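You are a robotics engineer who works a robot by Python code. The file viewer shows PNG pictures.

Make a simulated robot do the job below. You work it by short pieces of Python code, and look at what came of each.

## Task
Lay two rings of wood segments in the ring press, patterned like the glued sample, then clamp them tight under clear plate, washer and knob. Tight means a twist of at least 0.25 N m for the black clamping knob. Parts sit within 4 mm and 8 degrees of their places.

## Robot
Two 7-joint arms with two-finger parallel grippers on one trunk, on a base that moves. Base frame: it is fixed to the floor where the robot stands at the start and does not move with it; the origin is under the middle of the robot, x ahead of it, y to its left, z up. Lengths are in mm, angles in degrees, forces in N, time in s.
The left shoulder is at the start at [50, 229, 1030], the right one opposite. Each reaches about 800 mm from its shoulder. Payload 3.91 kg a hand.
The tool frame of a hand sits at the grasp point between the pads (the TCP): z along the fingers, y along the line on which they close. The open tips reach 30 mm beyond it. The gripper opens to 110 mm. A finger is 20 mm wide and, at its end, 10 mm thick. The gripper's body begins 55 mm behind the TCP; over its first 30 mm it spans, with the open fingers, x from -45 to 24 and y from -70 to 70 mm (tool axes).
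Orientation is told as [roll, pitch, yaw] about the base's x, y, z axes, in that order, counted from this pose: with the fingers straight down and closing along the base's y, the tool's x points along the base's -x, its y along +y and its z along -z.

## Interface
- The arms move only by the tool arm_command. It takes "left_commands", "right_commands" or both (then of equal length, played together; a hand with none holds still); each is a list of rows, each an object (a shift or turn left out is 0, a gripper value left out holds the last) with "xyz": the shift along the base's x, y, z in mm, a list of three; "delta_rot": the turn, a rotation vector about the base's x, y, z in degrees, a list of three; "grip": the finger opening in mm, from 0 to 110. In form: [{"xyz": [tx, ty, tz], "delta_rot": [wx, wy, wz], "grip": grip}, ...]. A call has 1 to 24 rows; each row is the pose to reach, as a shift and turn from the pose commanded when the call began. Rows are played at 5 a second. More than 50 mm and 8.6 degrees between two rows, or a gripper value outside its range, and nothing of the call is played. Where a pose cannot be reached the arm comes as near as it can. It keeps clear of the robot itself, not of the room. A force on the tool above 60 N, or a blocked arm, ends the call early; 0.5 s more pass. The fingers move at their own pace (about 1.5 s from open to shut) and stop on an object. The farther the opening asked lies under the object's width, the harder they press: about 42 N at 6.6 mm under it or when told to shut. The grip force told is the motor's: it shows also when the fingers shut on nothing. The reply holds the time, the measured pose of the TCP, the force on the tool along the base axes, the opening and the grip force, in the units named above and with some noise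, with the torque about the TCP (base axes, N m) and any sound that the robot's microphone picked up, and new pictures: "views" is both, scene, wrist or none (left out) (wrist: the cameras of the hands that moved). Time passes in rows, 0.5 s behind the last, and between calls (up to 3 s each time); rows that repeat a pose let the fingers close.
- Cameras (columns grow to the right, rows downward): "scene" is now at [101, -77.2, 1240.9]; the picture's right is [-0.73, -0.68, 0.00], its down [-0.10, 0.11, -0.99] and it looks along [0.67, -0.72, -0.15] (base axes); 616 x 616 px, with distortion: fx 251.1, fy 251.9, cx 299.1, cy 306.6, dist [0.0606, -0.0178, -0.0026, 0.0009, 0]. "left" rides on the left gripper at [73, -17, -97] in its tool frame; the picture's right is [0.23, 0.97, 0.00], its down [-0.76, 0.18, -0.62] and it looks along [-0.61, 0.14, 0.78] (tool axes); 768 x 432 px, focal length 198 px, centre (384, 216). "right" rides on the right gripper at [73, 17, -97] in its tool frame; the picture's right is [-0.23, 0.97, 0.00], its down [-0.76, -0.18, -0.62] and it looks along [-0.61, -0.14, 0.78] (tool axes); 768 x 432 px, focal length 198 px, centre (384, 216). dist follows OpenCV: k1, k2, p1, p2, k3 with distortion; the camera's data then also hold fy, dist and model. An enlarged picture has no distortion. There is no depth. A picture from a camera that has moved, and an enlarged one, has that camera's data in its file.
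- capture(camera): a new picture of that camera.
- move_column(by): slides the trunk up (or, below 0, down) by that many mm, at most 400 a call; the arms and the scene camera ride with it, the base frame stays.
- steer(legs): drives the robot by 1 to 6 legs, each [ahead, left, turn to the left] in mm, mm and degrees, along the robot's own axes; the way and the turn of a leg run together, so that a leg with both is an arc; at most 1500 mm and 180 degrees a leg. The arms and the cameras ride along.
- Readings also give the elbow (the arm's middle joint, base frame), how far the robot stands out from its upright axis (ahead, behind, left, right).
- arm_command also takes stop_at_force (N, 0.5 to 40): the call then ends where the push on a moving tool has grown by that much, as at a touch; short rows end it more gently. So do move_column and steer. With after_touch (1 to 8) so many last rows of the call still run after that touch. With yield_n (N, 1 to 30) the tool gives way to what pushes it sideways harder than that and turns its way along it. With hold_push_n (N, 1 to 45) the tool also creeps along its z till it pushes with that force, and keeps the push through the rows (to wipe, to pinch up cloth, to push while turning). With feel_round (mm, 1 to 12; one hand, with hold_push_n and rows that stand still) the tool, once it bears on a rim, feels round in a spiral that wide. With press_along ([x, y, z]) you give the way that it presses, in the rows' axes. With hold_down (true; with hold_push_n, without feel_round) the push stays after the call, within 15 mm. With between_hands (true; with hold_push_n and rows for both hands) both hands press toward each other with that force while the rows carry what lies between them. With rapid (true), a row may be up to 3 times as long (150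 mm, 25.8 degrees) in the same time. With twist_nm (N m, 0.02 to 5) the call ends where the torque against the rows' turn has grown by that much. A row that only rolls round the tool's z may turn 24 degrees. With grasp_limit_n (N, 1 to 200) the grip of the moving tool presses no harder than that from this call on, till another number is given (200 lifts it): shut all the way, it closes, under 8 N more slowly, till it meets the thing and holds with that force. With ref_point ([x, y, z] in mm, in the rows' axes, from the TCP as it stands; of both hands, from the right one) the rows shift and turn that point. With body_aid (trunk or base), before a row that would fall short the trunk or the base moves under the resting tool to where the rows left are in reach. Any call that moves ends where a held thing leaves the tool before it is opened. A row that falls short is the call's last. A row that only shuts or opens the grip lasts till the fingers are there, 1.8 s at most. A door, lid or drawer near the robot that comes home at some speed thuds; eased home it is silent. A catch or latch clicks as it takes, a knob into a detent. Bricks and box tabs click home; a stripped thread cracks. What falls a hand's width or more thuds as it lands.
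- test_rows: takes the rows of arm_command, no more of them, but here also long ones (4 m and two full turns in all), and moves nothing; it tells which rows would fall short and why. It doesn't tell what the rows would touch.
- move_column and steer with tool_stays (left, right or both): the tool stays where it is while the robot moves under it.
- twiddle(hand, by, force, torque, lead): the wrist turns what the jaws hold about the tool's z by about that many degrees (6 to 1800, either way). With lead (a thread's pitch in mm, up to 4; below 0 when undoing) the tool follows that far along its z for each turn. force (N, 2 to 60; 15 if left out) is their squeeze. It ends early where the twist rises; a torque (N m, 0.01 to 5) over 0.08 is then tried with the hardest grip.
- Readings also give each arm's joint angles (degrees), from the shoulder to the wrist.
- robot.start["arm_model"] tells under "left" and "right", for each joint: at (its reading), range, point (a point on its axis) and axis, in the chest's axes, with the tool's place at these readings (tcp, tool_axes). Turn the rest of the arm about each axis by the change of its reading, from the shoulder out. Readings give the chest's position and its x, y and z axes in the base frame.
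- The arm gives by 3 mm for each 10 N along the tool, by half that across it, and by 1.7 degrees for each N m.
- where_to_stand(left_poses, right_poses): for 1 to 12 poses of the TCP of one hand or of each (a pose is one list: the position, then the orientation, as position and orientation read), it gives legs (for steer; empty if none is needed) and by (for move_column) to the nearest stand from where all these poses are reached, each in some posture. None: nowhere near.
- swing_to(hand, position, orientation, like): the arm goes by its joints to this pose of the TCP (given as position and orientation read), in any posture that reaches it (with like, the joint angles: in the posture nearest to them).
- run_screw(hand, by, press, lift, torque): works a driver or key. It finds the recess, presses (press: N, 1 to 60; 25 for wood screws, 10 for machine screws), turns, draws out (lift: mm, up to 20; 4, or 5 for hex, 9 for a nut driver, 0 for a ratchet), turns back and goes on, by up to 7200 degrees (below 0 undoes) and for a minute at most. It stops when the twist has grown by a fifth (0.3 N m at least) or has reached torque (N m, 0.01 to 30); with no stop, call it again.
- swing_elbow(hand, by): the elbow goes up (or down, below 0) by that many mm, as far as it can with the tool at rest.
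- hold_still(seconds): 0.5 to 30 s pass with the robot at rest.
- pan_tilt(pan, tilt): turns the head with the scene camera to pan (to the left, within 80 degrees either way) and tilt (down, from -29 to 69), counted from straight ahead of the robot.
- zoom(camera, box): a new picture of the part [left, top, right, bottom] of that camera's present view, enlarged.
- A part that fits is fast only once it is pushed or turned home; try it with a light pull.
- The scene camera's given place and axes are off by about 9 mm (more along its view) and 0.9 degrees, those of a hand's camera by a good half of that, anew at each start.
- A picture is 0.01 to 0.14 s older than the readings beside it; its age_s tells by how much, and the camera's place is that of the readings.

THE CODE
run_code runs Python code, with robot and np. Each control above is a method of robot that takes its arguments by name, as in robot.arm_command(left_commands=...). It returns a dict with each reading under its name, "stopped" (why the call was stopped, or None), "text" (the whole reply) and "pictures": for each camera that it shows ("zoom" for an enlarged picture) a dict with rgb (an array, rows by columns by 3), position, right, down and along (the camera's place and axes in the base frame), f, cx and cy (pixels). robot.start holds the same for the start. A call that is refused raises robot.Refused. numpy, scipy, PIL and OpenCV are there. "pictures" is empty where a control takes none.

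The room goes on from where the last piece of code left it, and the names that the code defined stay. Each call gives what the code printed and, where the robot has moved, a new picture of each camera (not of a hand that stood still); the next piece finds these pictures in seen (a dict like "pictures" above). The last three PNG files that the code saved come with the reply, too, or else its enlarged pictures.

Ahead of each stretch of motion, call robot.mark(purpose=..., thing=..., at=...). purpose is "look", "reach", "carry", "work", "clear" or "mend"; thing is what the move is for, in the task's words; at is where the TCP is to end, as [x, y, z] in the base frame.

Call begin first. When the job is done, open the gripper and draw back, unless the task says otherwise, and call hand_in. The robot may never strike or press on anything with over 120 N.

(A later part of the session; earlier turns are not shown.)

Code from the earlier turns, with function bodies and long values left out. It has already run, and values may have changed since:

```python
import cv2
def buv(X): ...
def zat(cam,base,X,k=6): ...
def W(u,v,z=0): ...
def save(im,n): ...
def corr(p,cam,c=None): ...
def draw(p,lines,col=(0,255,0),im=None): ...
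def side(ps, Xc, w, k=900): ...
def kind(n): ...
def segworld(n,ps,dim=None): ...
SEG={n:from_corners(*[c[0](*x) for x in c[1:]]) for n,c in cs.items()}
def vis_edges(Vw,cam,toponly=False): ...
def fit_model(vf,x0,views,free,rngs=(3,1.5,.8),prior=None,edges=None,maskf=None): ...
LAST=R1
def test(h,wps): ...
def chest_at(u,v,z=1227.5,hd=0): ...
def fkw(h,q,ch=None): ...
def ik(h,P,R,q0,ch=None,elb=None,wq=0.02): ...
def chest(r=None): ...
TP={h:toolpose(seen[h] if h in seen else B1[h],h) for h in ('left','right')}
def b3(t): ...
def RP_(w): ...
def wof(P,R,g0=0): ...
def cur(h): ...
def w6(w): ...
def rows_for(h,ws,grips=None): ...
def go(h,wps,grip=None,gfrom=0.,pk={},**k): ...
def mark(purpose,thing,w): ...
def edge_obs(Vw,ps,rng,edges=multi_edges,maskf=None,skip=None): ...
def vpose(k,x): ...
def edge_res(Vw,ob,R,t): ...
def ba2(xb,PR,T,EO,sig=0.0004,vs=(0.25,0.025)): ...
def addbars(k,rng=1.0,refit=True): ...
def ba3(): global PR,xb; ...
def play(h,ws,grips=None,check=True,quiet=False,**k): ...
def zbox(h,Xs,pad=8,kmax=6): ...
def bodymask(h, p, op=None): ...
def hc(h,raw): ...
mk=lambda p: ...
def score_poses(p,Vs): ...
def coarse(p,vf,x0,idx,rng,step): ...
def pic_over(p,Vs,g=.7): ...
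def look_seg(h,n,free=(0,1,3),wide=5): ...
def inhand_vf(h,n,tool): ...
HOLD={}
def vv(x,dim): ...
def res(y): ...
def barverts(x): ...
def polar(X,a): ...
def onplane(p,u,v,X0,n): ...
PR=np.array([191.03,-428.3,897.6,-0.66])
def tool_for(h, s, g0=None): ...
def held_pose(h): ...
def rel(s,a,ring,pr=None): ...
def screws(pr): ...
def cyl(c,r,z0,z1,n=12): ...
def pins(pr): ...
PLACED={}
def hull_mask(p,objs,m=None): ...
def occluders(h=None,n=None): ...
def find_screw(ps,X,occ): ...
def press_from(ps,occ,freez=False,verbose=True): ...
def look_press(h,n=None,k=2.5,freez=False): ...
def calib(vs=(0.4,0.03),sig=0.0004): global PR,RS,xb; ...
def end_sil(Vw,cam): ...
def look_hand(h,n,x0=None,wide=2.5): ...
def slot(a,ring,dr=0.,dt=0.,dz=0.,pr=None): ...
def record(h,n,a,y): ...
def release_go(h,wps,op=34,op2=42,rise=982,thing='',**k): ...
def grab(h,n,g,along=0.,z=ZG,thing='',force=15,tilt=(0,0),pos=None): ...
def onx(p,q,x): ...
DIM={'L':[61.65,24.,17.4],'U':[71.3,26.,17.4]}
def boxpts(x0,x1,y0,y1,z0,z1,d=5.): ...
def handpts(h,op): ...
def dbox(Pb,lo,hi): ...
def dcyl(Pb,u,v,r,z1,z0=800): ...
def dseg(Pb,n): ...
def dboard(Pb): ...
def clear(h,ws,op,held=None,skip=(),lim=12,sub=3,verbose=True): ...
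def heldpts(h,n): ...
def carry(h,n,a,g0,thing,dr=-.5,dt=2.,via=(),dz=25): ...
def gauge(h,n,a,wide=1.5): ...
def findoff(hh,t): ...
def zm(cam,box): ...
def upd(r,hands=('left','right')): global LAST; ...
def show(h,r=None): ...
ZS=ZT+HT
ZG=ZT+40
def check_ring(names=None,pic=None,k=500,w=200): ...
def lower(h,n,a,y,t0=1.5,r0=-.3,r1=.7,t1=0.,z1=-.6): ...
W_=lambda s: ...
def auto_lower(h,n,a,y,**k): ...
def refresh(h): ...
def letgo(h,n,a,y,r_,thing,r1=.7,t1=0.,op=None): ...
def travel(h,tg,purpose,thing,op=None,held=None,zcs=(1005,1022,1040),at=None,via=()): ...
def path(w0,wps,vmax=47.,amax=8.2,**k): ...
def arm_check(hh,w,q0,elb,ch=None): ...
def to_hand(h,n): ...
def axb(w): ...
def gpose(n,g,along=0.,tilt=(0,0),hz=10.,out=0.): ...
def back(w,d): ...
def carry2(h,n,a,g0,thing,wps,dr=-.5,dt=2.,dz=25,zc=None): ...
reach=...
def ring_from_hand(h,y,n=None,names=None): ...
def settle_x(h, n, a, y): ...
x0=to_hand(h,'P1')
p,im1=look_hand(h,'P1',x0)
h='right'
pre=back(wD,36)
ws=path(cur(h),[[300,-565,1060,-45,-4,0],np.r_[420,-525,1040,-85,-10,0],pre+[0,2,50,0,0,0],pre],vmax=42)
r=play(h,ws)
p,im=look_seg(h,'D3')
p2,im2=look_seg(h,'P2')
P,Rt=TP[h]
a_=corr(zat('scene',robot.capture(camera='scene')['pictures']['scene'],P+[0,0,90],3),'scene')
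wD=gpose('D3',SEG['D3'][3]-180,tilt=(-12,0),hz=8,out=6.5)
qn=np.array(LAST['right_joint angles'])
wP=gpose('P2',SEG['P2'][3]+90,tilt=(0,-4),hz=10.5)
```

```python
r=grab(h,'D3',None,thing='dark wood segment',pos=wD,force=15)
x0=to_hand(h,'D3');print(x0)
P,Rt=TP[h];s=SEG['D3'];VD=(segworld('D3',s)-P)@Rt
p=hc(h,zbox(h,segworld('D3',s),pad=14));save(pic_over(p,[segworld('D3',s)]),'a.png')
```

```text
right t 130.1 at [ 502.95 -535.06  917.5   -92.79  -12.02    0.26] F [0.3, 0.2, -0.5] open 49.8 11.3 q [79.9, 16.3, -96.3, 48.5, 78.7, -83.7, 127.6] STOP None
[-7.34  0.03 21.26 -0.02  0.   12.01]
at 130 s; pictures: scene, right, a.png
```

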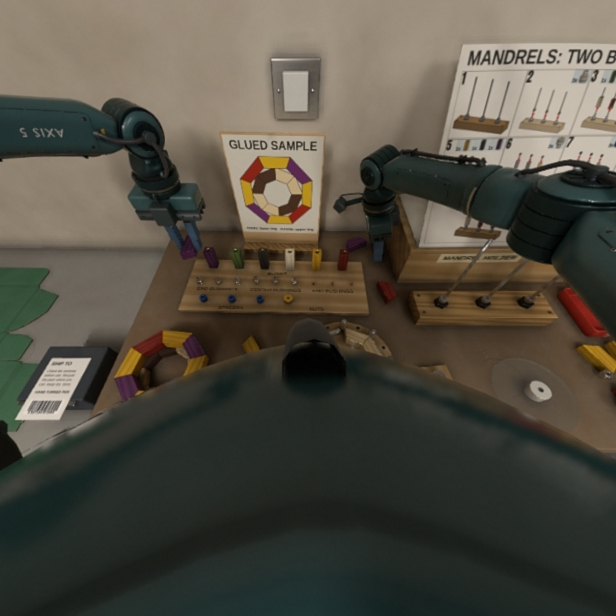

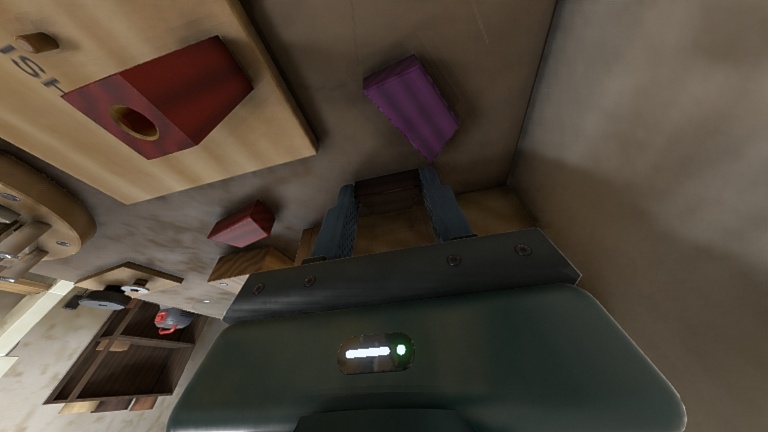

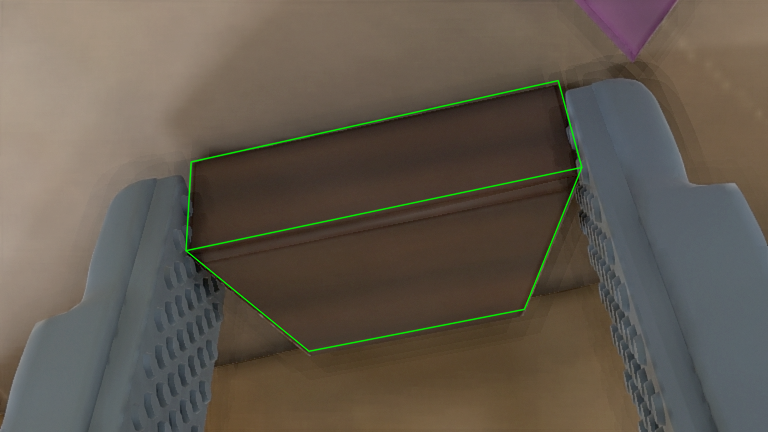

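```python
HOLD[h]=x0.copy();c=cur(h)
sD=np.array([250,-552,ZS,100.]);tg=tool_for(h,sD,-80);print(tg)
up=back(c,50);ov=tg+[0,0,48,0,0,0];pre=tg+[0,0,8,0,0,0]
ws=path(c,[up,np.r_[370,-525,up[2]+3,-88,-12,0],ov,pre],vmax=42);SEGD3=SEG['D3'].copy();SEG['D3']=np.array([3000,3000,0,0.])
clear(h,np.vstack([ws,tg]),62,heldpts(h,'D3'),lim=20)
mark('carry','dark wood segment',tg);r=play(h,ws)
vf=inhand_vf(h,'D3',TP[h]);p=hc(h,zbox(h,vf(HOLD[h]),pad=14))
x,e,m=fit_model(vf,HOLD[h],[[p]],[0,1,2,5],rngs=(2,1,.7),maskf=mk,prior=[2,1,1,5]);print(HOLD[h],x,e,m);save(pic_over(p,[vf(x)]),'a.png')
```

```text
[ 247.96 -540.58  917.5   -80.02  -11.83   -2.08]
clearance {'card': 16.2, 'P2': 7.1}
right t 132.5 at [ 248.17 -538.25  925.6   -79.92  -11.5    -1.96] F [0.1, 0.6, 0.6] open 49.8 12.4 q [79.8, 47.0, -103.3, 123.9, 68.4, -88.1, 160.4] STOP None
[-7.34  0.03 21.26 -0.02  0.   12.01] [-7.68 -0.11 20.74 -0.02  0.   11.18] 0.09762711669406501 59
at 133 s; pictures: scene, right, a.png
```

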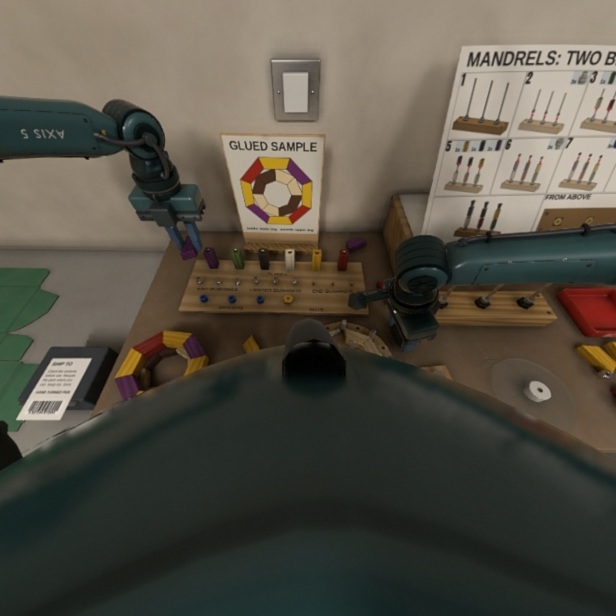

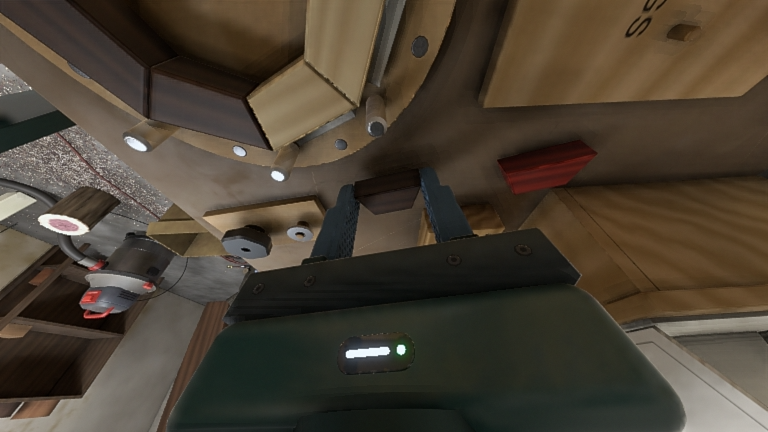

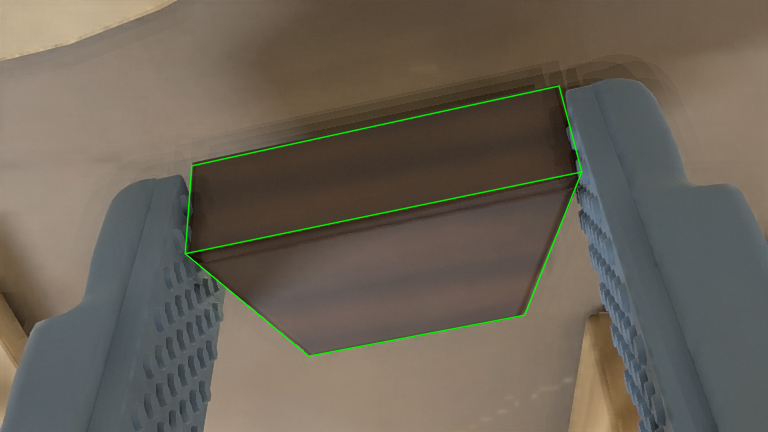

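```python
c=cur(h);dn=c+[0,0,-8.2,0,0,0]
r=play(h,np.array([c+[0,0,-5.5,0,0,0],dn,dn,dn]),[None,None,None,60],check=False)
SEG['D3']=held_pose(h);SEG['D3'][2]=ZS;print(SEG['D3'])
w=gpose('D3',SEG['D3'][3]-90);tg=back(w,30);c=cur(h)
ws=path(c,[c+[0,0,30,0,0,0],tg],blend=12);clear(h,ws[1:],60,lim=15);mark('reach','dark wood segment',w)
r=play(h,ws,[None]*3+[40]*(len(ws)-3));p,im=look_seg(h,'D3');save(im,'a.png')
```

```text
right t 133.6 at [ 247.5  -539.99  917.2   -80.    -11.59   -1.89] F [-0.2, 0.4, 0.2] open 59.9 0.0 q [78.8, 46.8, -103.8, 123.1, 67.3, -87.3, 160.3] STOP None
[ 249.47 -551.33  898.23  100.  ]
clearance {}
right t 137.1 at [ 250.83 -551.74  949.4    10.35    0.1    -0.15] F [-0.5, -0.1, -0.8] open 42.2 0.1 q [88.4, 56.9, -106.1, 126.1, 78.7, -76.4, 60.5] STOP None
D3 was [ 249.47 -551.33  898.23  100.  ] now [ 250.67 -550.58  898.23   99.61] err 0.09 82
at 137 s; pictures: scene, right, a.png
```

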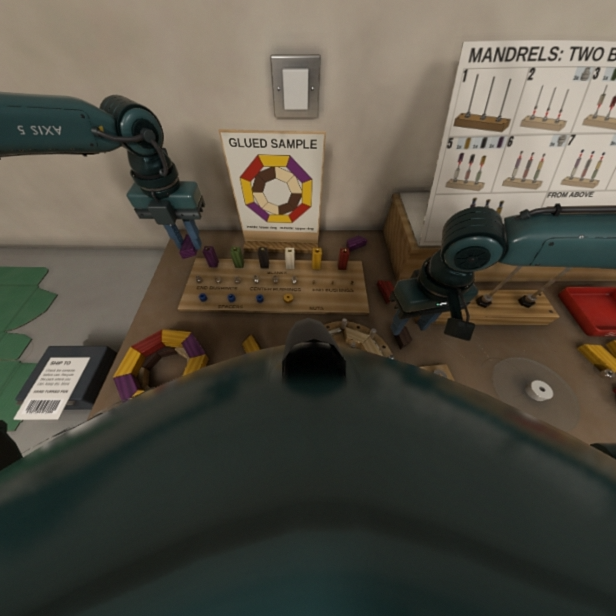

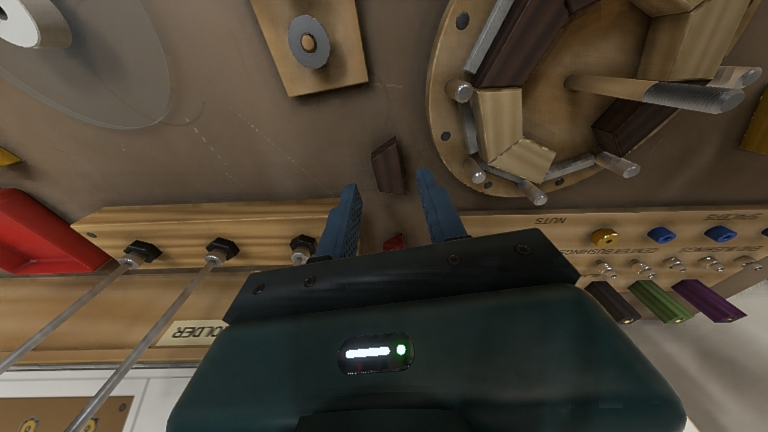

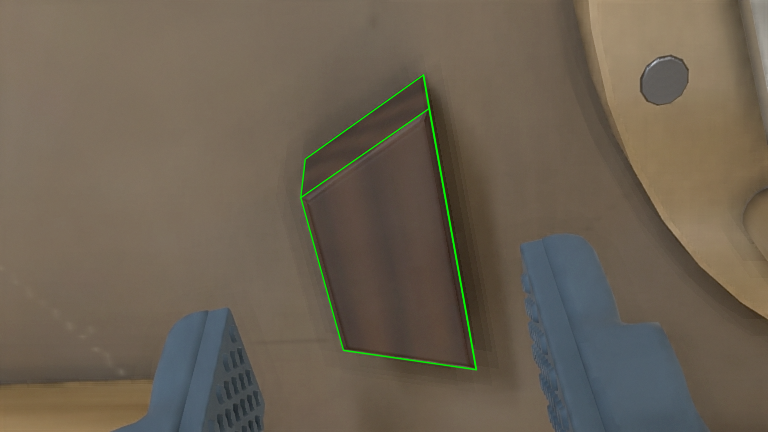

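```python
r=grab(h,'D3',SEG['D3'][3]-90,thing='dark wood segment',force=20);assert 22<r[h+'_opening']<25
p,im1=look_hand(h,'D3',to_hand(h,'D3'))
a=22.5;r=carry(h,'D3',a,-67.5,'dark wood segment',dr=3,dt=0);y,r_,im=gauge(h,'D3',a);save(np.hstack([im1,im]),'a.png')
im,p=ring_from_hand(h,y,'D3');save(cv2.resize(im,None,fx=2,fy=2),'b.png')
```

```text
right t 139.2 at [ 249.55 -550.66  920.      9.48   -0.01    0.01] F [0.0, -0.1, -0.3] open 23.2 20.2 q [84.5, 55.5, -107.7, 124.1, 74.5, -73.6, 62.0] STOP None
D3 in hand was [-1.12  0.   21.77 90.  ] now [-0.56  0.   21.79 90.  ] err 0.01 17
carry at 985.021949060769 {'pins': 3.0, 'C1': 5.2, 'D2': 5.3} 13
right t 142.3 at [ 237.67 -406.57  963.5   -68.04    0.13   -0.09] F [-0.3, -0.4, -0.5] open 22.9 19.9 q [86.3, 29.2, -100.2, 120.4, 80.9, -81.2, 160.5] STOP None
D3 in hand was [-0.56  0.   21.79 90.  ] now [-0.69  0.   21.77 90.  ] err 0.02 17
press [ 189.79 -427.07  897.78   -0.54] d [-0.17  0.39  0.25  0.13] screws [0, 1, 2, 3, 4] rms 0.05
rel (out,along,up,yaw) [ 2.48  0.45 25.24  0.  ]
D2 67.5 [ 0.78 -1.1  -0.25  0.04] 0.04 36
C3 112.5 [ 1.06 -0.17  0.   -0.27] 0.05 33
C4 157.5 [ 0.06  0.45  0.   -0.25] 0.05 30
D1 -157.5 [ 1.21 -0.19  0.   -0.37] 0.11 40
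D4 -112.5 [ 1.11  0.55  0.   -0.18] 0.03 22
C2 -67.5 [ 1.13 -0.41  0.   -0.05] 0.02 9
C1 -22.5 [ 0.72 -0.32  0.   -0.03] 0.03 10
at 142 s; pictures: scene, right, a.png, b.png
```

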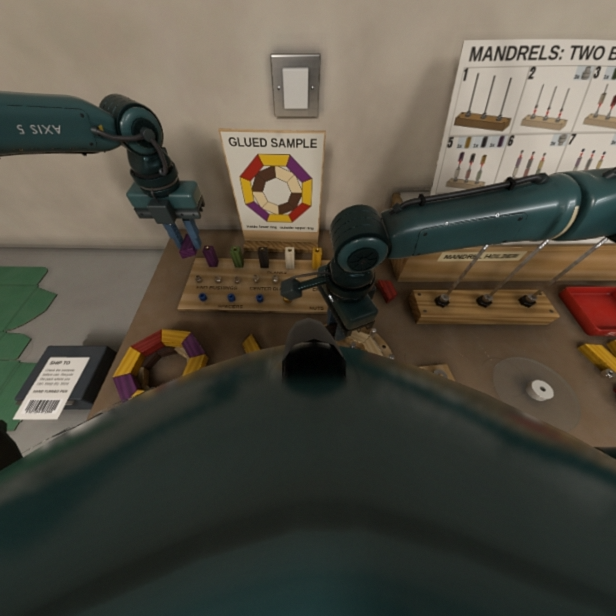

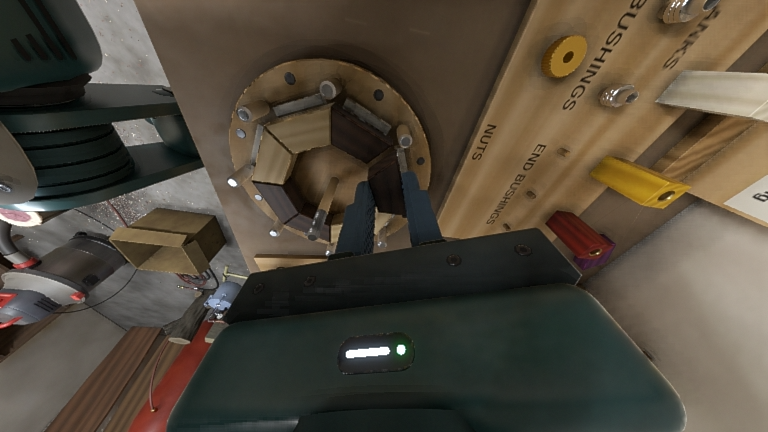

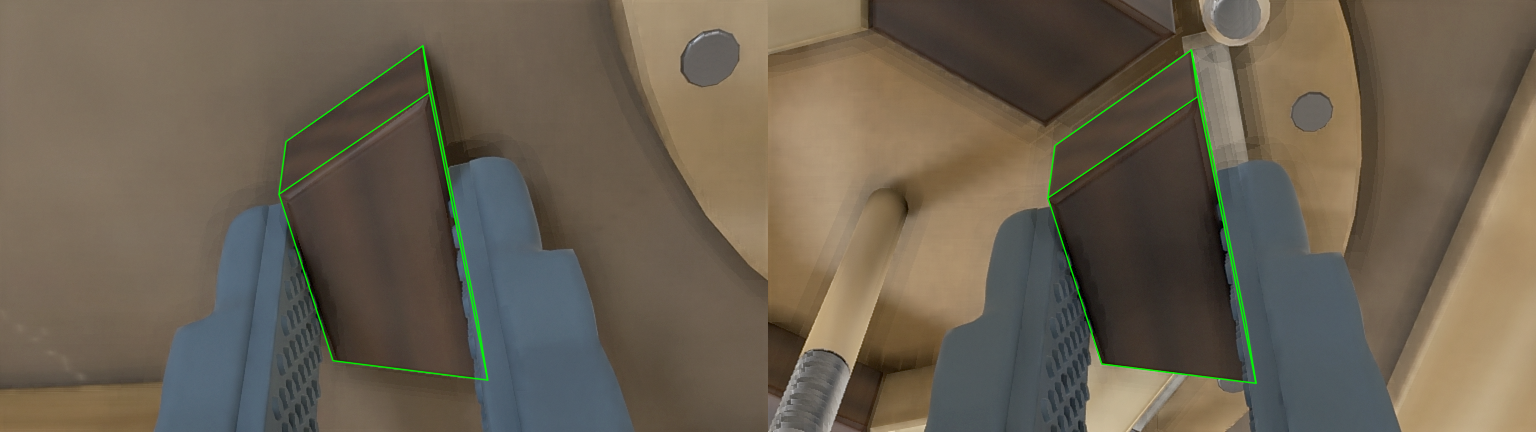

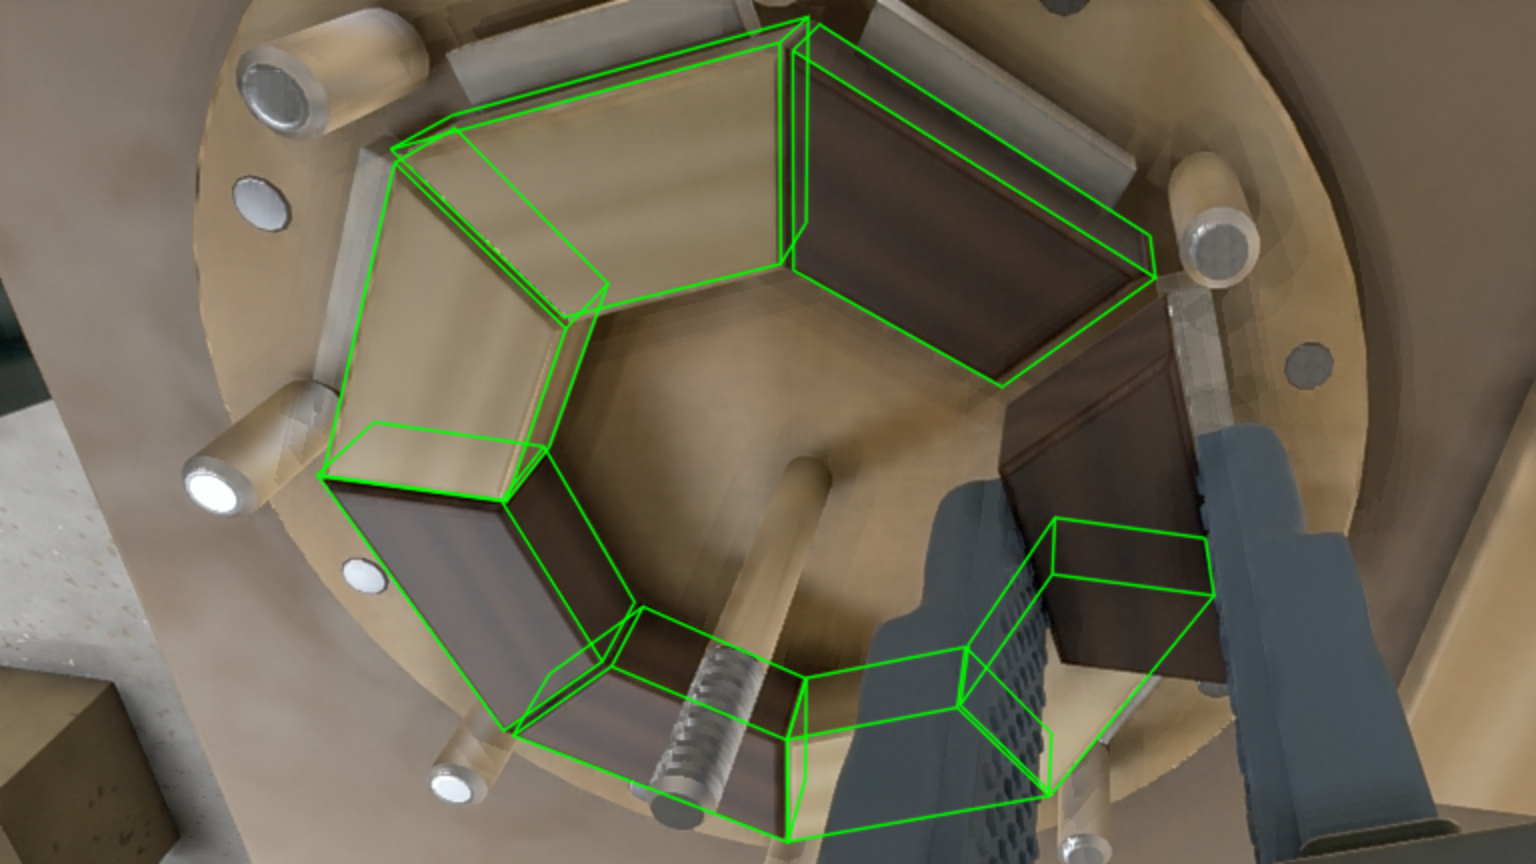

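```python
def close_ring(h,n,a,y,t0,t1,zmid=10.,r0=3.2):
    ring=kind(n);S_=lambda dr,dt,dz:tool_for(h,slot(a,ring,dr,dt,dz,y))
    wp=np.array([S_(r0,t0,21),S_(r0,t0,16.5),S_(r0,t0,12.5),S_(r0-1,t0,zmid+.7),S_(.8,(t0+t1)/2,zmid),S_(0.1,t1,zmid-1.5),S_(0.2,t1,4.5),S_(.5,t1,1.5),S_(.6,t1,0),S_(.6,t1,-.8)])
    r=play(h,wp,stop_at_force=12);y,r_,im=gauge(h,n,a);return y,r_
y,r_=close_ring(h,'D3',a,y,-.7,-.3)
im,p=ring_from_hand(h,y,'D3');save(cv2.resize((255*(p['rgb']/255.)**.7).astype(np.uint8),None,fx=2,fy=2),'b.png')
```

```text
right t 144.5 at [ 237.62 -409.09  938.6   -68.17    0.01    0.07] F [-4.0, -0.8, 3.9] open 22.9 19.6 q [83.4, 28.9, -102.2, 119.1, 77.4, -79.5, 160.2] STOP None
D3 in hand was [-0.69  0.   21.77 90.  ] now [-0.14  0.   21.78 90.  ] err 0.01 10
press [ 190.98 -428.65  898.15   -0.7 ] d [ 1.02 -1.19  0.62 -0.03] screws [0, 1, 2, 3] rms 0.05
rel (out,along,up,yaw) [ 0.89  0.71 -0.03  0.04]
D2 67.5 [ 0.74 -0.82 -0.25  0.03] 0.05 34
C3 112.5 [ 1.24 -0.06  0.   -0.14] 0.02 30
C4 157.5 [ 0.16  0.58  0.   -0.23] 0.04 32
D1 -157.5 [ 1.36 -0.12  0.   -0.27] 0.1 40
D4 -112.5 [1.45 0.89 0.   0.17] 0.06 27
C2 -67.5 [ 1.17 -0.54  0.    0.05] 0.04 8
C1 -22.5 [ 1.6  -0.64  0.    0.03] 0.1 16
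at 145 s; pictures: scene, right, b.png
```

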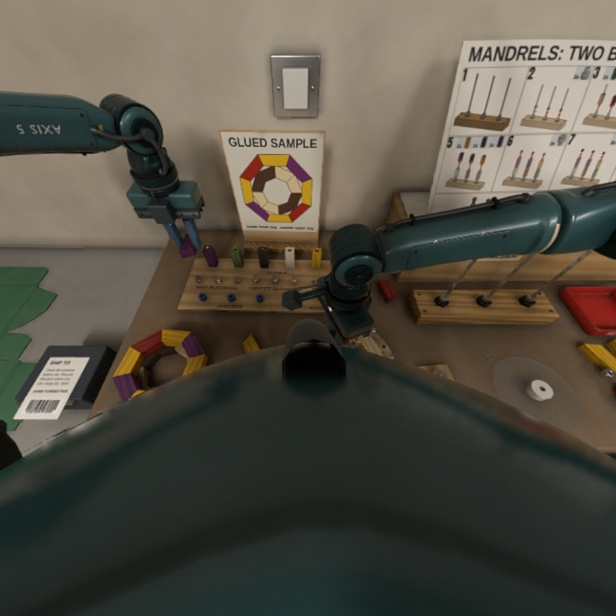

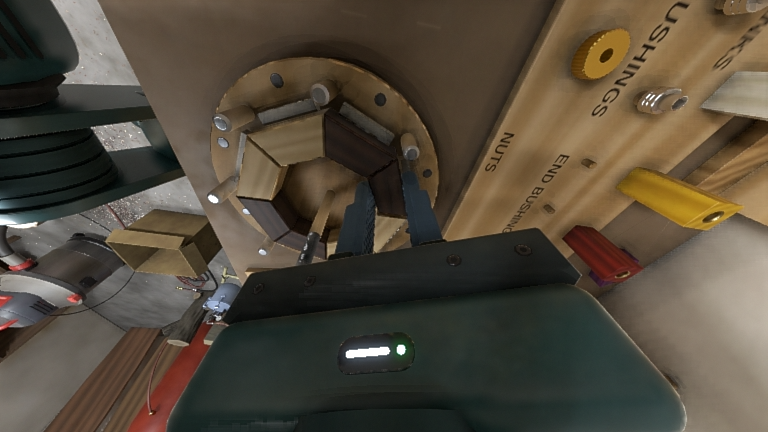

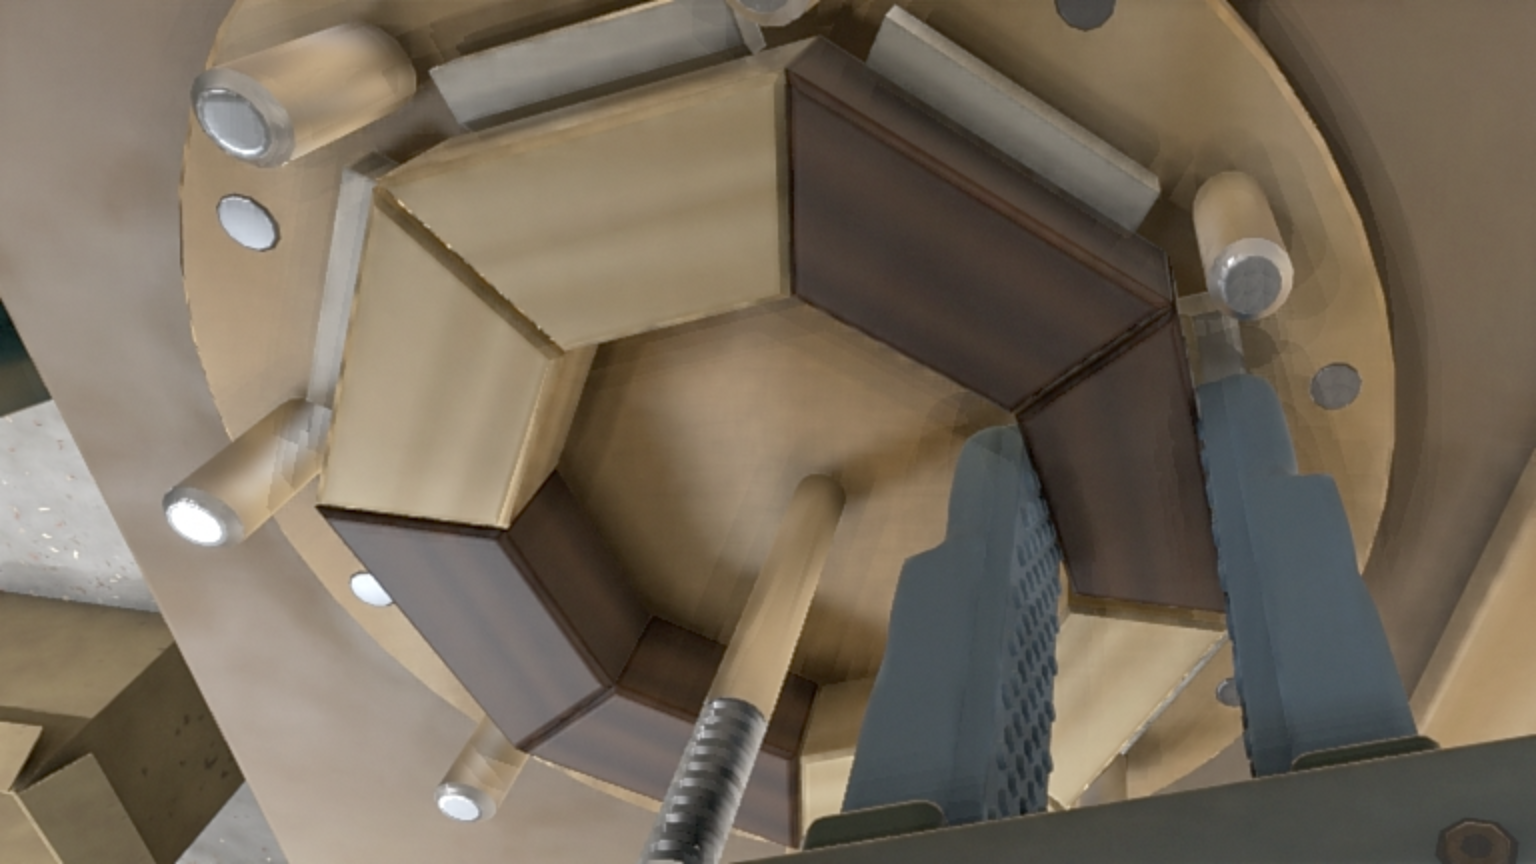

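```python
letgo(h,'D3',a,y,r_,'dark wood segment',r1=r_[0],t1=r_[1])
for k_,(dr_,dt_) in dict(D2=(.8,-.8),C3=(.9,0),C4=(.3,.4),D1=(.9,0),D4=(.9,.3),C2=(.8,-.3),C1=(.9,-.4),D3=(.9,0)).items(): SEG[k_]=slot(PLACED[k_],'L',dr_,dt_)
_handpts=handpts
def handpts(h,op):
    sg=-1 if h=='left' else 1
    fing=np.vstack([boxpts(-10,10,s*op/2,s*(op/2+10),8,30,3.3) for s in(-1,1)]+[boxpts(-11,11,s*op/2,s*(op/2+16),-55,8) for s in(-1,1)])
    body=np.vstack([boxpts(-24,24,-56,56,-75,-55),boxpts(-26,25,-57,57,-103,-75),boxpts(-46,-25,-25,25,-108,-70),boxpts(58,97,sg*17-19,sg*17+19,-128,-88),np.vstack([cyl([0,0],39,z,z+8,24) for z in range(-160,-103,16)]),np.vstack([cyl([0,0],46,z,z+10,24) for z in range(-235,-160,20)])])
    return fing,body
tl=(1.38,-2.66)
r=reach(h,'P2',SEG['P2'][3]+90,'purple wood segment',op=40,tilt=tl,hz=10.5,via=[(430,-500,-63,0.7,-1.5)])
p,im=look_seg(h,'P2');save(im,'a.png')
wP=gpose('P2',SEG['P2'][3]+90,tilt=tl,hz=10.5);arm_check('right',wP,LAST['right_joint angles'],None)
```

```text
right t 145.9 at [ 237.32 -407.51  939.6   -68.19    0.05    0.2 ] F [-0.3, -0.4, 0.5] open 33.0 0.1 q [83.5, 28.8, -102.0, 118.9, 77.6, -79.6, 160.2] STOP None
reach at 984.6 {'wall': 10.8} 10 | at grip {'wall': 9.2}
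right t 148.3 at [ 531.82 -492.71  952.4   -62.61    1.57   -2.8 ] F [0.6, -0.2, -0.1] open 40.1 0.1 q [83.2, 13.6, -94.0, 42.1, 89.7, -78.2, 91.4] STOP None
P2 was [ 534.19 -489.18  898.23 -152.61] now [ 534.27 -489.08  898.23 -152.57] err 0.03 68
right [ 532.87 -489.8   919.99  -62.57    1.38   -2.66] err 0.0 q [ 80.  11. -95.  38.  89. -75.  90.] elbow [ 254. -611. 1171.] forearm {'board': 13, 'card': 57, 'mandrels': 40, 'wall': 27}
at 148 s; pictures: scene, right, a.png
```

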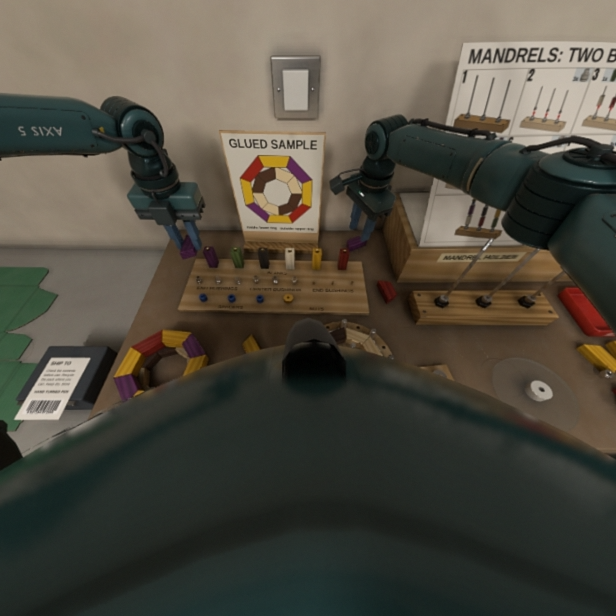

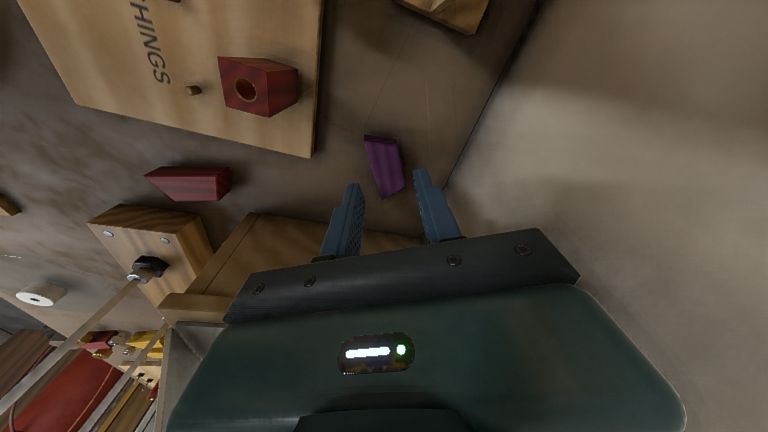

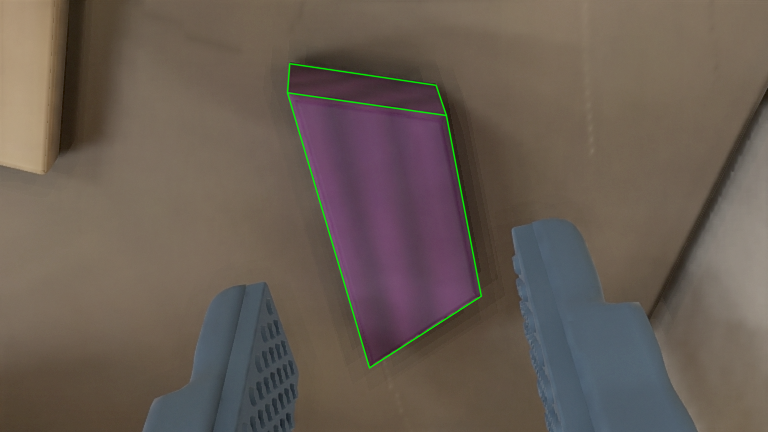

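```python
r=grab(h,'P2',None,thing='purple wood segment',pos=wP,force=15);assert 24<r[h+'_opening']<27.5
x0=to_hand(h,'P2');x0[5]=0;p,im1=look_hand(h,'P2',x0);save(im1,'a.png')
SEG['P2']=np.array([2500,2500,0,0.]);a=-45;tg=tool_for(h,slot(a,'U',-.5,0,25),45);cbv=buv(chest()[0]);D=np.array([-255-cbv[0],-440-cbv[1]])
hold=tg.copy();hold[:2]-=D;hold[2]=1012;c=cur(h)
ws=path(c,[back(c,85),np.r_[455,-440,1012,-20,0,0],hold]);cl=clear(h,ws[1:],26,heldpts(h,'P2'),lim=15);assert min(cl.values(),default=99)>6
mark('carry','purple wood segment',tool_for(h,slot(a,'U'),45));r=play(h,ws)
for hh,nn in(('left','P1'),('right','P2')):
    c=cur(hh);e=c.copy();e[:2]+=D;print(hh,e);cl=clear(hh,np.linspace(c,e,8),26,heldpts(hh,nn),lim=25);assert min(cl.values(),default=99)>10
d=W(-255,-440)[:2]-chest()[0][:2];A_=chest()[1]
r=robot.steer(legs=[[float(d@A_[:2,0]),float(d@A_[:2,1]),0.]]);upd(r);print(r['stopped'],buv(chest()[0]),cur('left'),cur('right'),r['left_opening'],r['right_opening'])
im2,_=check_ring();save(im2,'b.png')
```

```text
right t 150.6 at [ 535.03 -488.07  921.2   -62.58    0.96   -2.71] F [-0.2, 0.0, -0.2] open 25.5 12.4 q [79.9, 10.5, -93.9, 36.7, 88.3, -75.7, 89.5] STOP None
P2 in hand was [ -0.39   0.    22.89 -90.  ] now [ -1.07   0.    22.85 -90.  ] err 0.05 17
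clearance {'wall': 9.9}
right t 154.4 at [ 382.63 -370.19 1012.9    44.44    0.12    0.08] F [-0.2, -0.6, -0.1] open 25.5 12.5 q [90.0, 17.1, -94.0, 85.0, 90.5, -86.0, 23.7] STOP None
left [ 271.28 -198.16 1007.3   180.21   -0.11   -0.07]
clearance {'blanks': 23.0}
right [ 227.72 -468.14 1012.9    44.44    0.12    0.08]
clearance {}
None [-252.92 -439.77 1223.9 ] [ 271.64 -197.83 1008.5   180.12   -0.07   -0.14] [ 230.62 -469.76 1012.4    44.32    0.17    0.21] 25.0 25.5
D2 67.5 [ 0.8 -0.8  0.   0. ] 0.0 3
C3 112.5 [0.9 0.  0.  0. ] 0.0 3
C4 157.5 [-0.54 -0.37  0.   -0.69] 0.08 11
D1 -157.5 [ 0.31 -0.49  0.    0.48] 0.07 28
D4 -112.5 [ 0.54 -0.51  0.   -0.19] 0.03 6
C2 -67.5 [ 0.8 -0.3  0.   0. ] 0.0 3
C1 -22.5 [ 0.9 -0.4  0.   0. ] 0.0 3
D3 22.5 [ 0.9 -0.   0.   0. ] 0.0 3
at 156 s; pictures: scene, right, left, a.png, b.png
```

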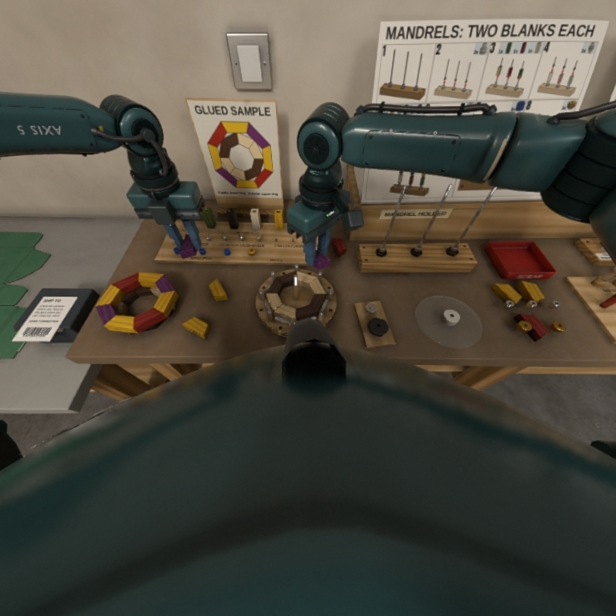

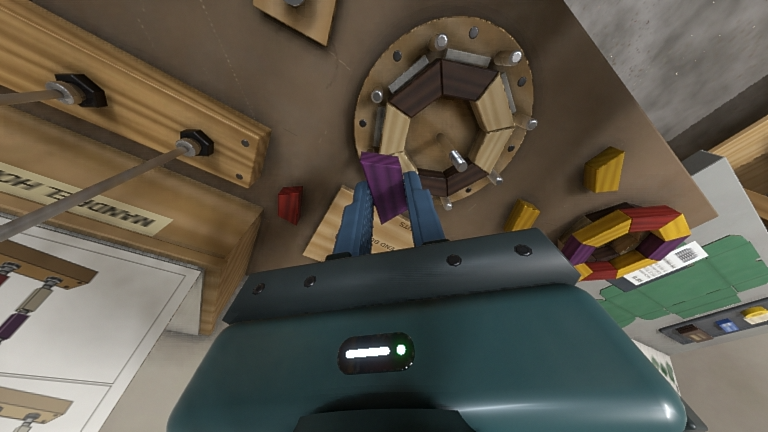

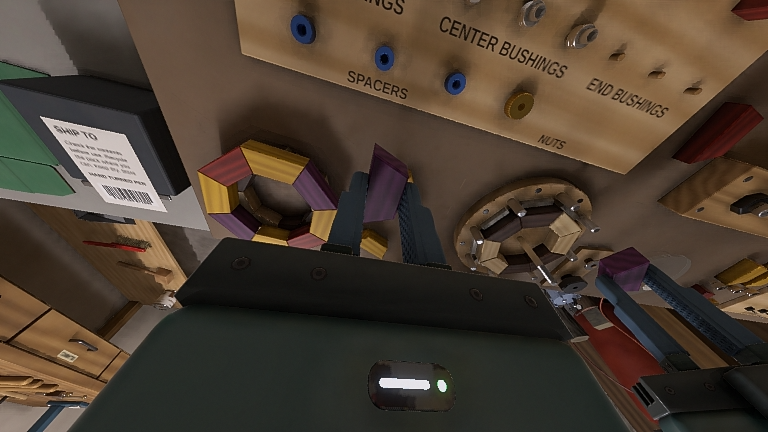

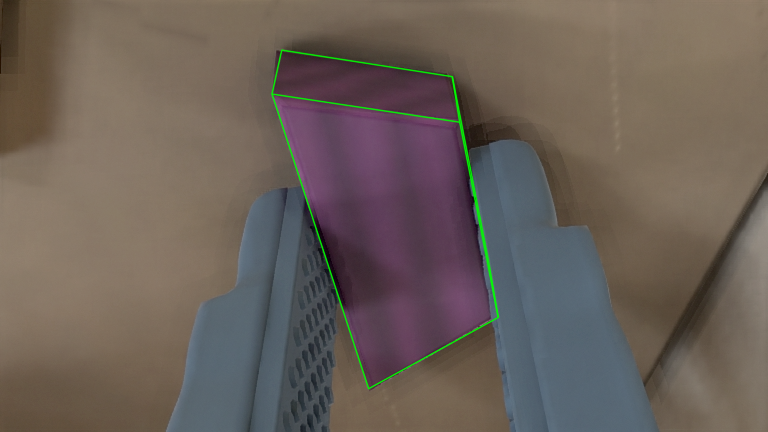

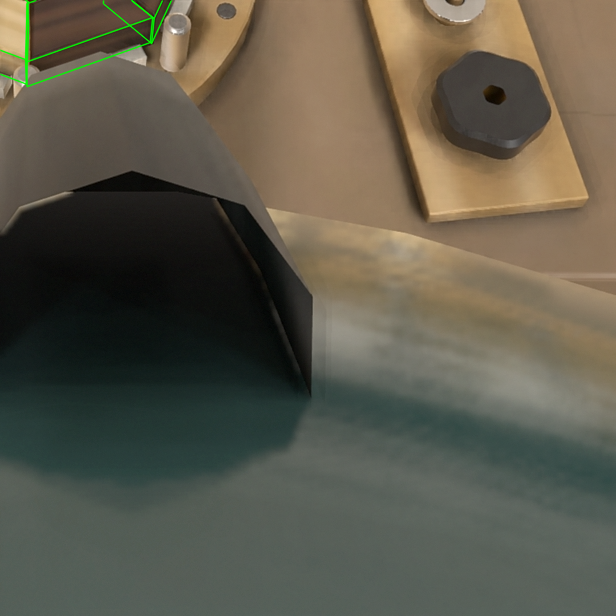

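```python
def scene_zoom(X,k=5.6):
    return corr(zat('scene',robot.capture(camera='scene')['pictures']['scene'],X,k),'scene')
ps,y=look_press(h,'P2',freez=True)
pz=hc(h,zbox(h,np.vstack([cyl(W(*PR[:3]),85,897,925)]),pad=2));sz=scene_zoom(W(*PR[:3])+[0,0,25]);ys,_=press_from([sz],occluders())
def circ(c,r,z,n=24): q=cyl(c,r,z,z,n)[:n];return np.vstack([q,q[:1]])
def pinlines(yy): return [circ(c,r,yy[2]+z) for c in pins(yy) for r,z in((3.5,26),(5,24.5))]+[circ(W(*yy[:3]),r,yy[2]+z) for r,z in((3,80),(4,79),(4,58))]
save(draw(*(lambda p:(p,pinlines(y)))(side([pz],W(*PR[:3])+[0,0,20],200,1300))),'a.png');save(draw(side([sz],W(*PR[:3])+[0,0,30],200,1300),pinlines(ys)),'b.png')
```

```text
press [ 189.47 -426.89  897.95   -0.66] d [-0.49  0.57  0.42  0.01] screws [2, 3, 4, 5, 6] rms 0.05
press [ 189.53 -427.91  897.53   -0.64] d [-0.43 -0.45  0.    0.03] screws [2, 3, 5, 6] rms 0.04
at 156 s; pictures: a.png, b.png
```

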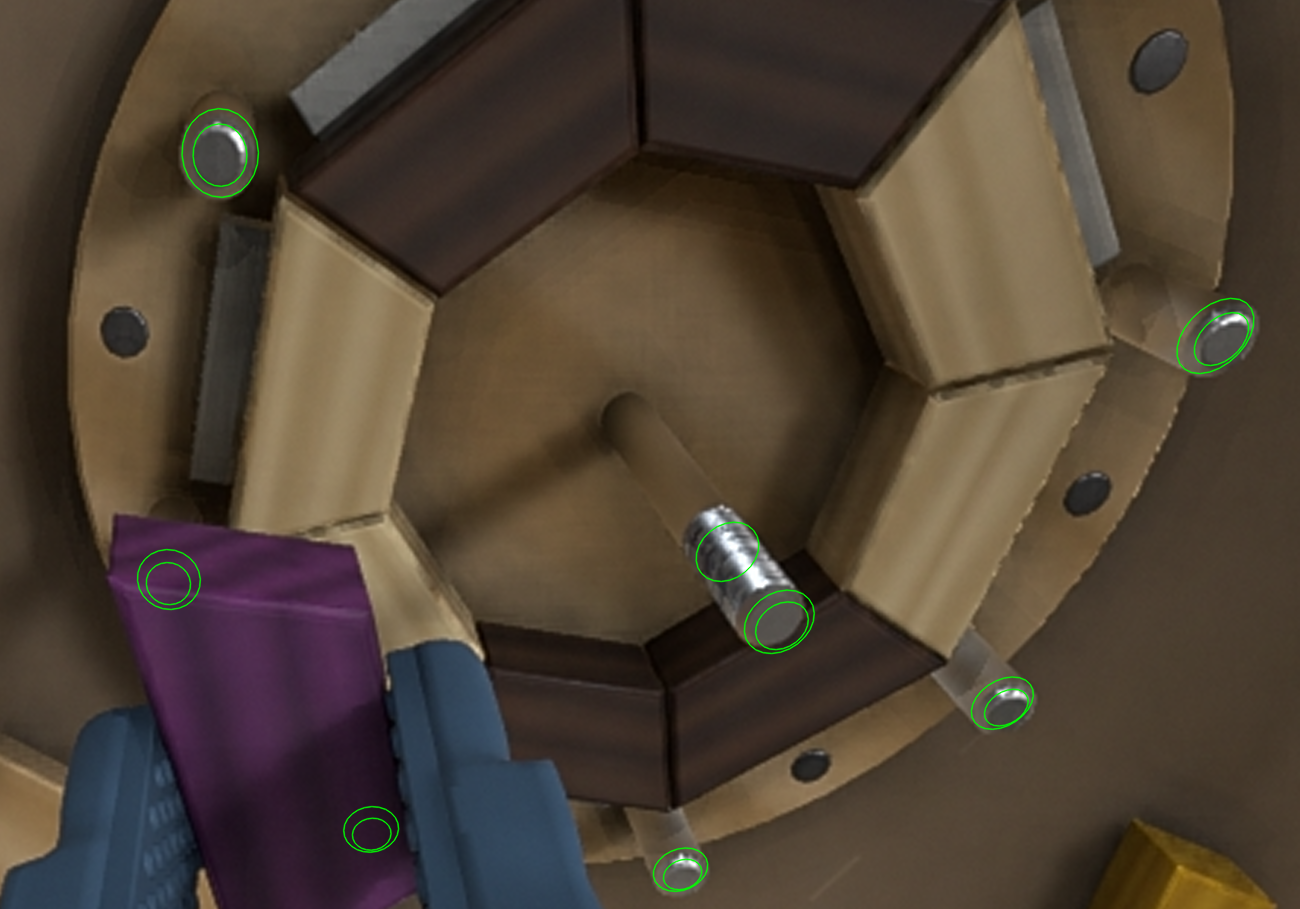

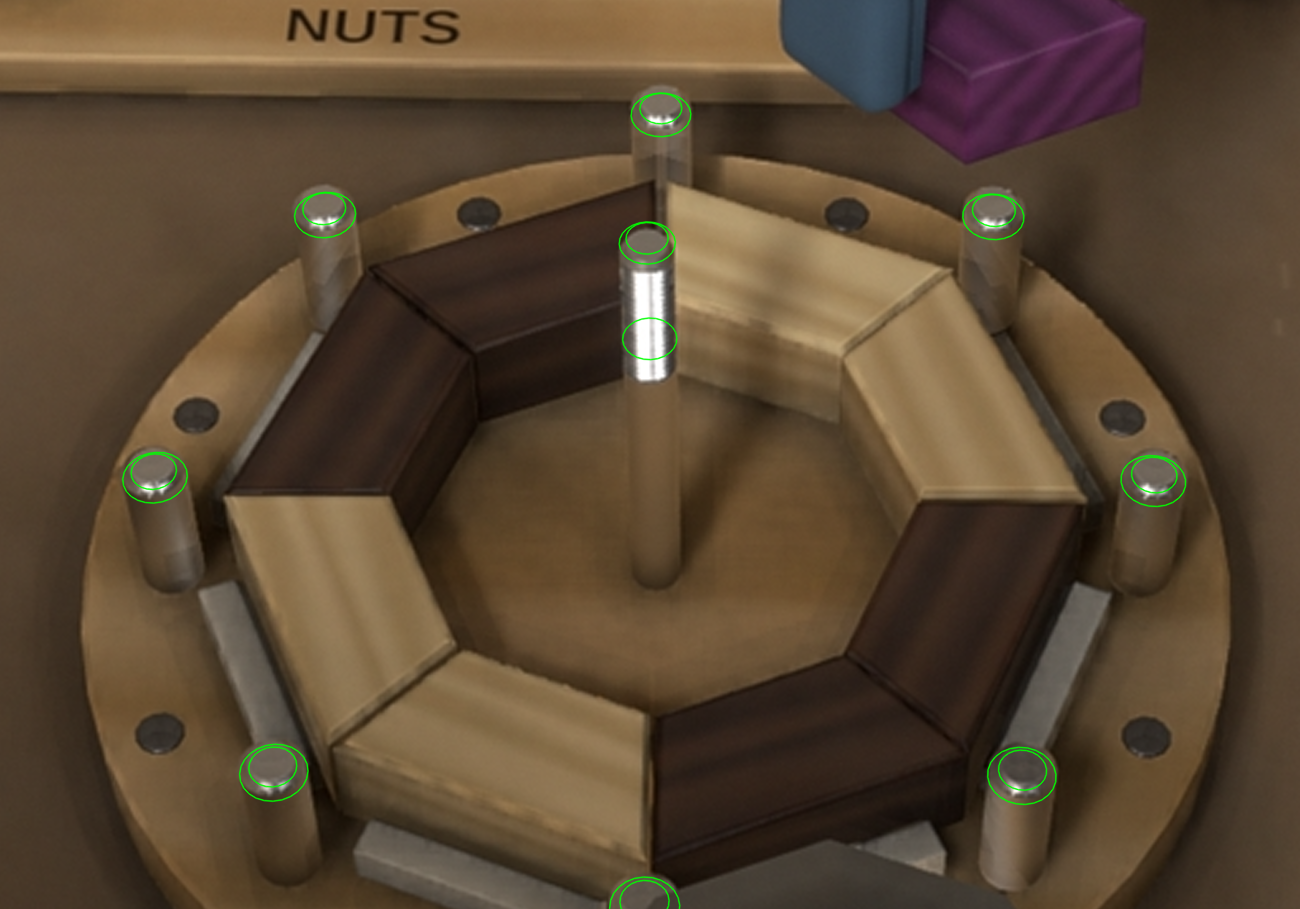

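```python
def check_ring(names=None):
    p=scene_zoom(W(*PR[:3])+[0,0,25]);y,F=press_from([p],occluders(),verbose=False);Vs=[]
    for n in (names or [k for k in PLACED if kind(k)=='U']):
        a=PLACED[n];x0=SEG[n]+np.r_[y[:3]-PR[:3],0];m=hull_mask(p,[cyl(W(*y[:3]),4.5,y[2],977)])
        x,e,c=fit_model(lambda x:segworld(n,x),x0,[[p]],[0,1,3],rngs=(1.5,.8),prior=[1,1,1],maskf=lambda p:m,edges=lambda Vw,c:vis_edges(Vw,c,True))
        print(n,a,rel(x,a,kind(n),y),round(e,2),c);Vs.append(segworld(n,x))
    return pic_over(p,Vs,.85),p
DIM['U'][0]=71.4
tg=tool_for(h,slot(a,'U',-.5,0,14,y),45);r=go(h,[tg],pk=dict(vmax=20))
y,r_,im=gauge(h,'P2',a)
S_=lambda dr,dt,dz:tool_for(h,slot(a,'U',dr,dt,dz,y))
r=play(h,np.array([S_(-.3,0,9),S_(-.3,0,4.5),S_(.2,0,1.8),S_(.7,0,.4),S_(.7,0,-.8)]));y,r_,im2=gauge(h,'P2',a)
if LAST[h+'_ft_force'][2]>1.5: r_=settle_x(h,'P2',a,y)
save(np.hstack([im,im2]),'a.png')
```

```text
right t 157.2 at [ 229.22 -468.87  971.7    44.23   -0.04    0.09] F [0.5, -0.5, -0.5] open 25.5 11.8 q [86.0, 16.6, -95.8, 84.0, 87.1, -82.7, 23.6] STOP None
P2 in hand was [ -1.07   0.    22.85 -90.  ] now [ -1.02   0.    22.81 -90.  ] err 0.03 19
press [ 190.45 -426.88  895.63   -0.73] d [ 0.49  0.58 -1.9  -0.06] screws [3, 4, 5, 6] rms 0.02
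rel (out,along,up,yaw) [-1.28 -0.56 14.55 -0.04]
right t 158.4 at [ 229.34 -470.92  959.6    44.35    0.03   -0.42] F [0.0, -1.7, 2.9] open 25.5 12.7 q [84.8, 16.6, -96.5, 83.7, 85.5, -81.3, 23.6] STOP None
P2 in hand was [ -1.02   0.    22.81 -90.  ] now [ -1.03   0.    22.77 -90.  ] err 0.07 19
press [ 189.44 -427.87  897.26   -0.64] d [-0.52 -0.41 -0.27  0.04] screws [3, 4, 5, 6] rms 0.02
rel (out,along,up,yaw) [ 0.38 -0.42  0.87 -0.02]
seated [-1.57  0.   23.64] [ 0.39  0.13  0.   -0.02]
at 158 s; pictures: scene, right, a.png
```

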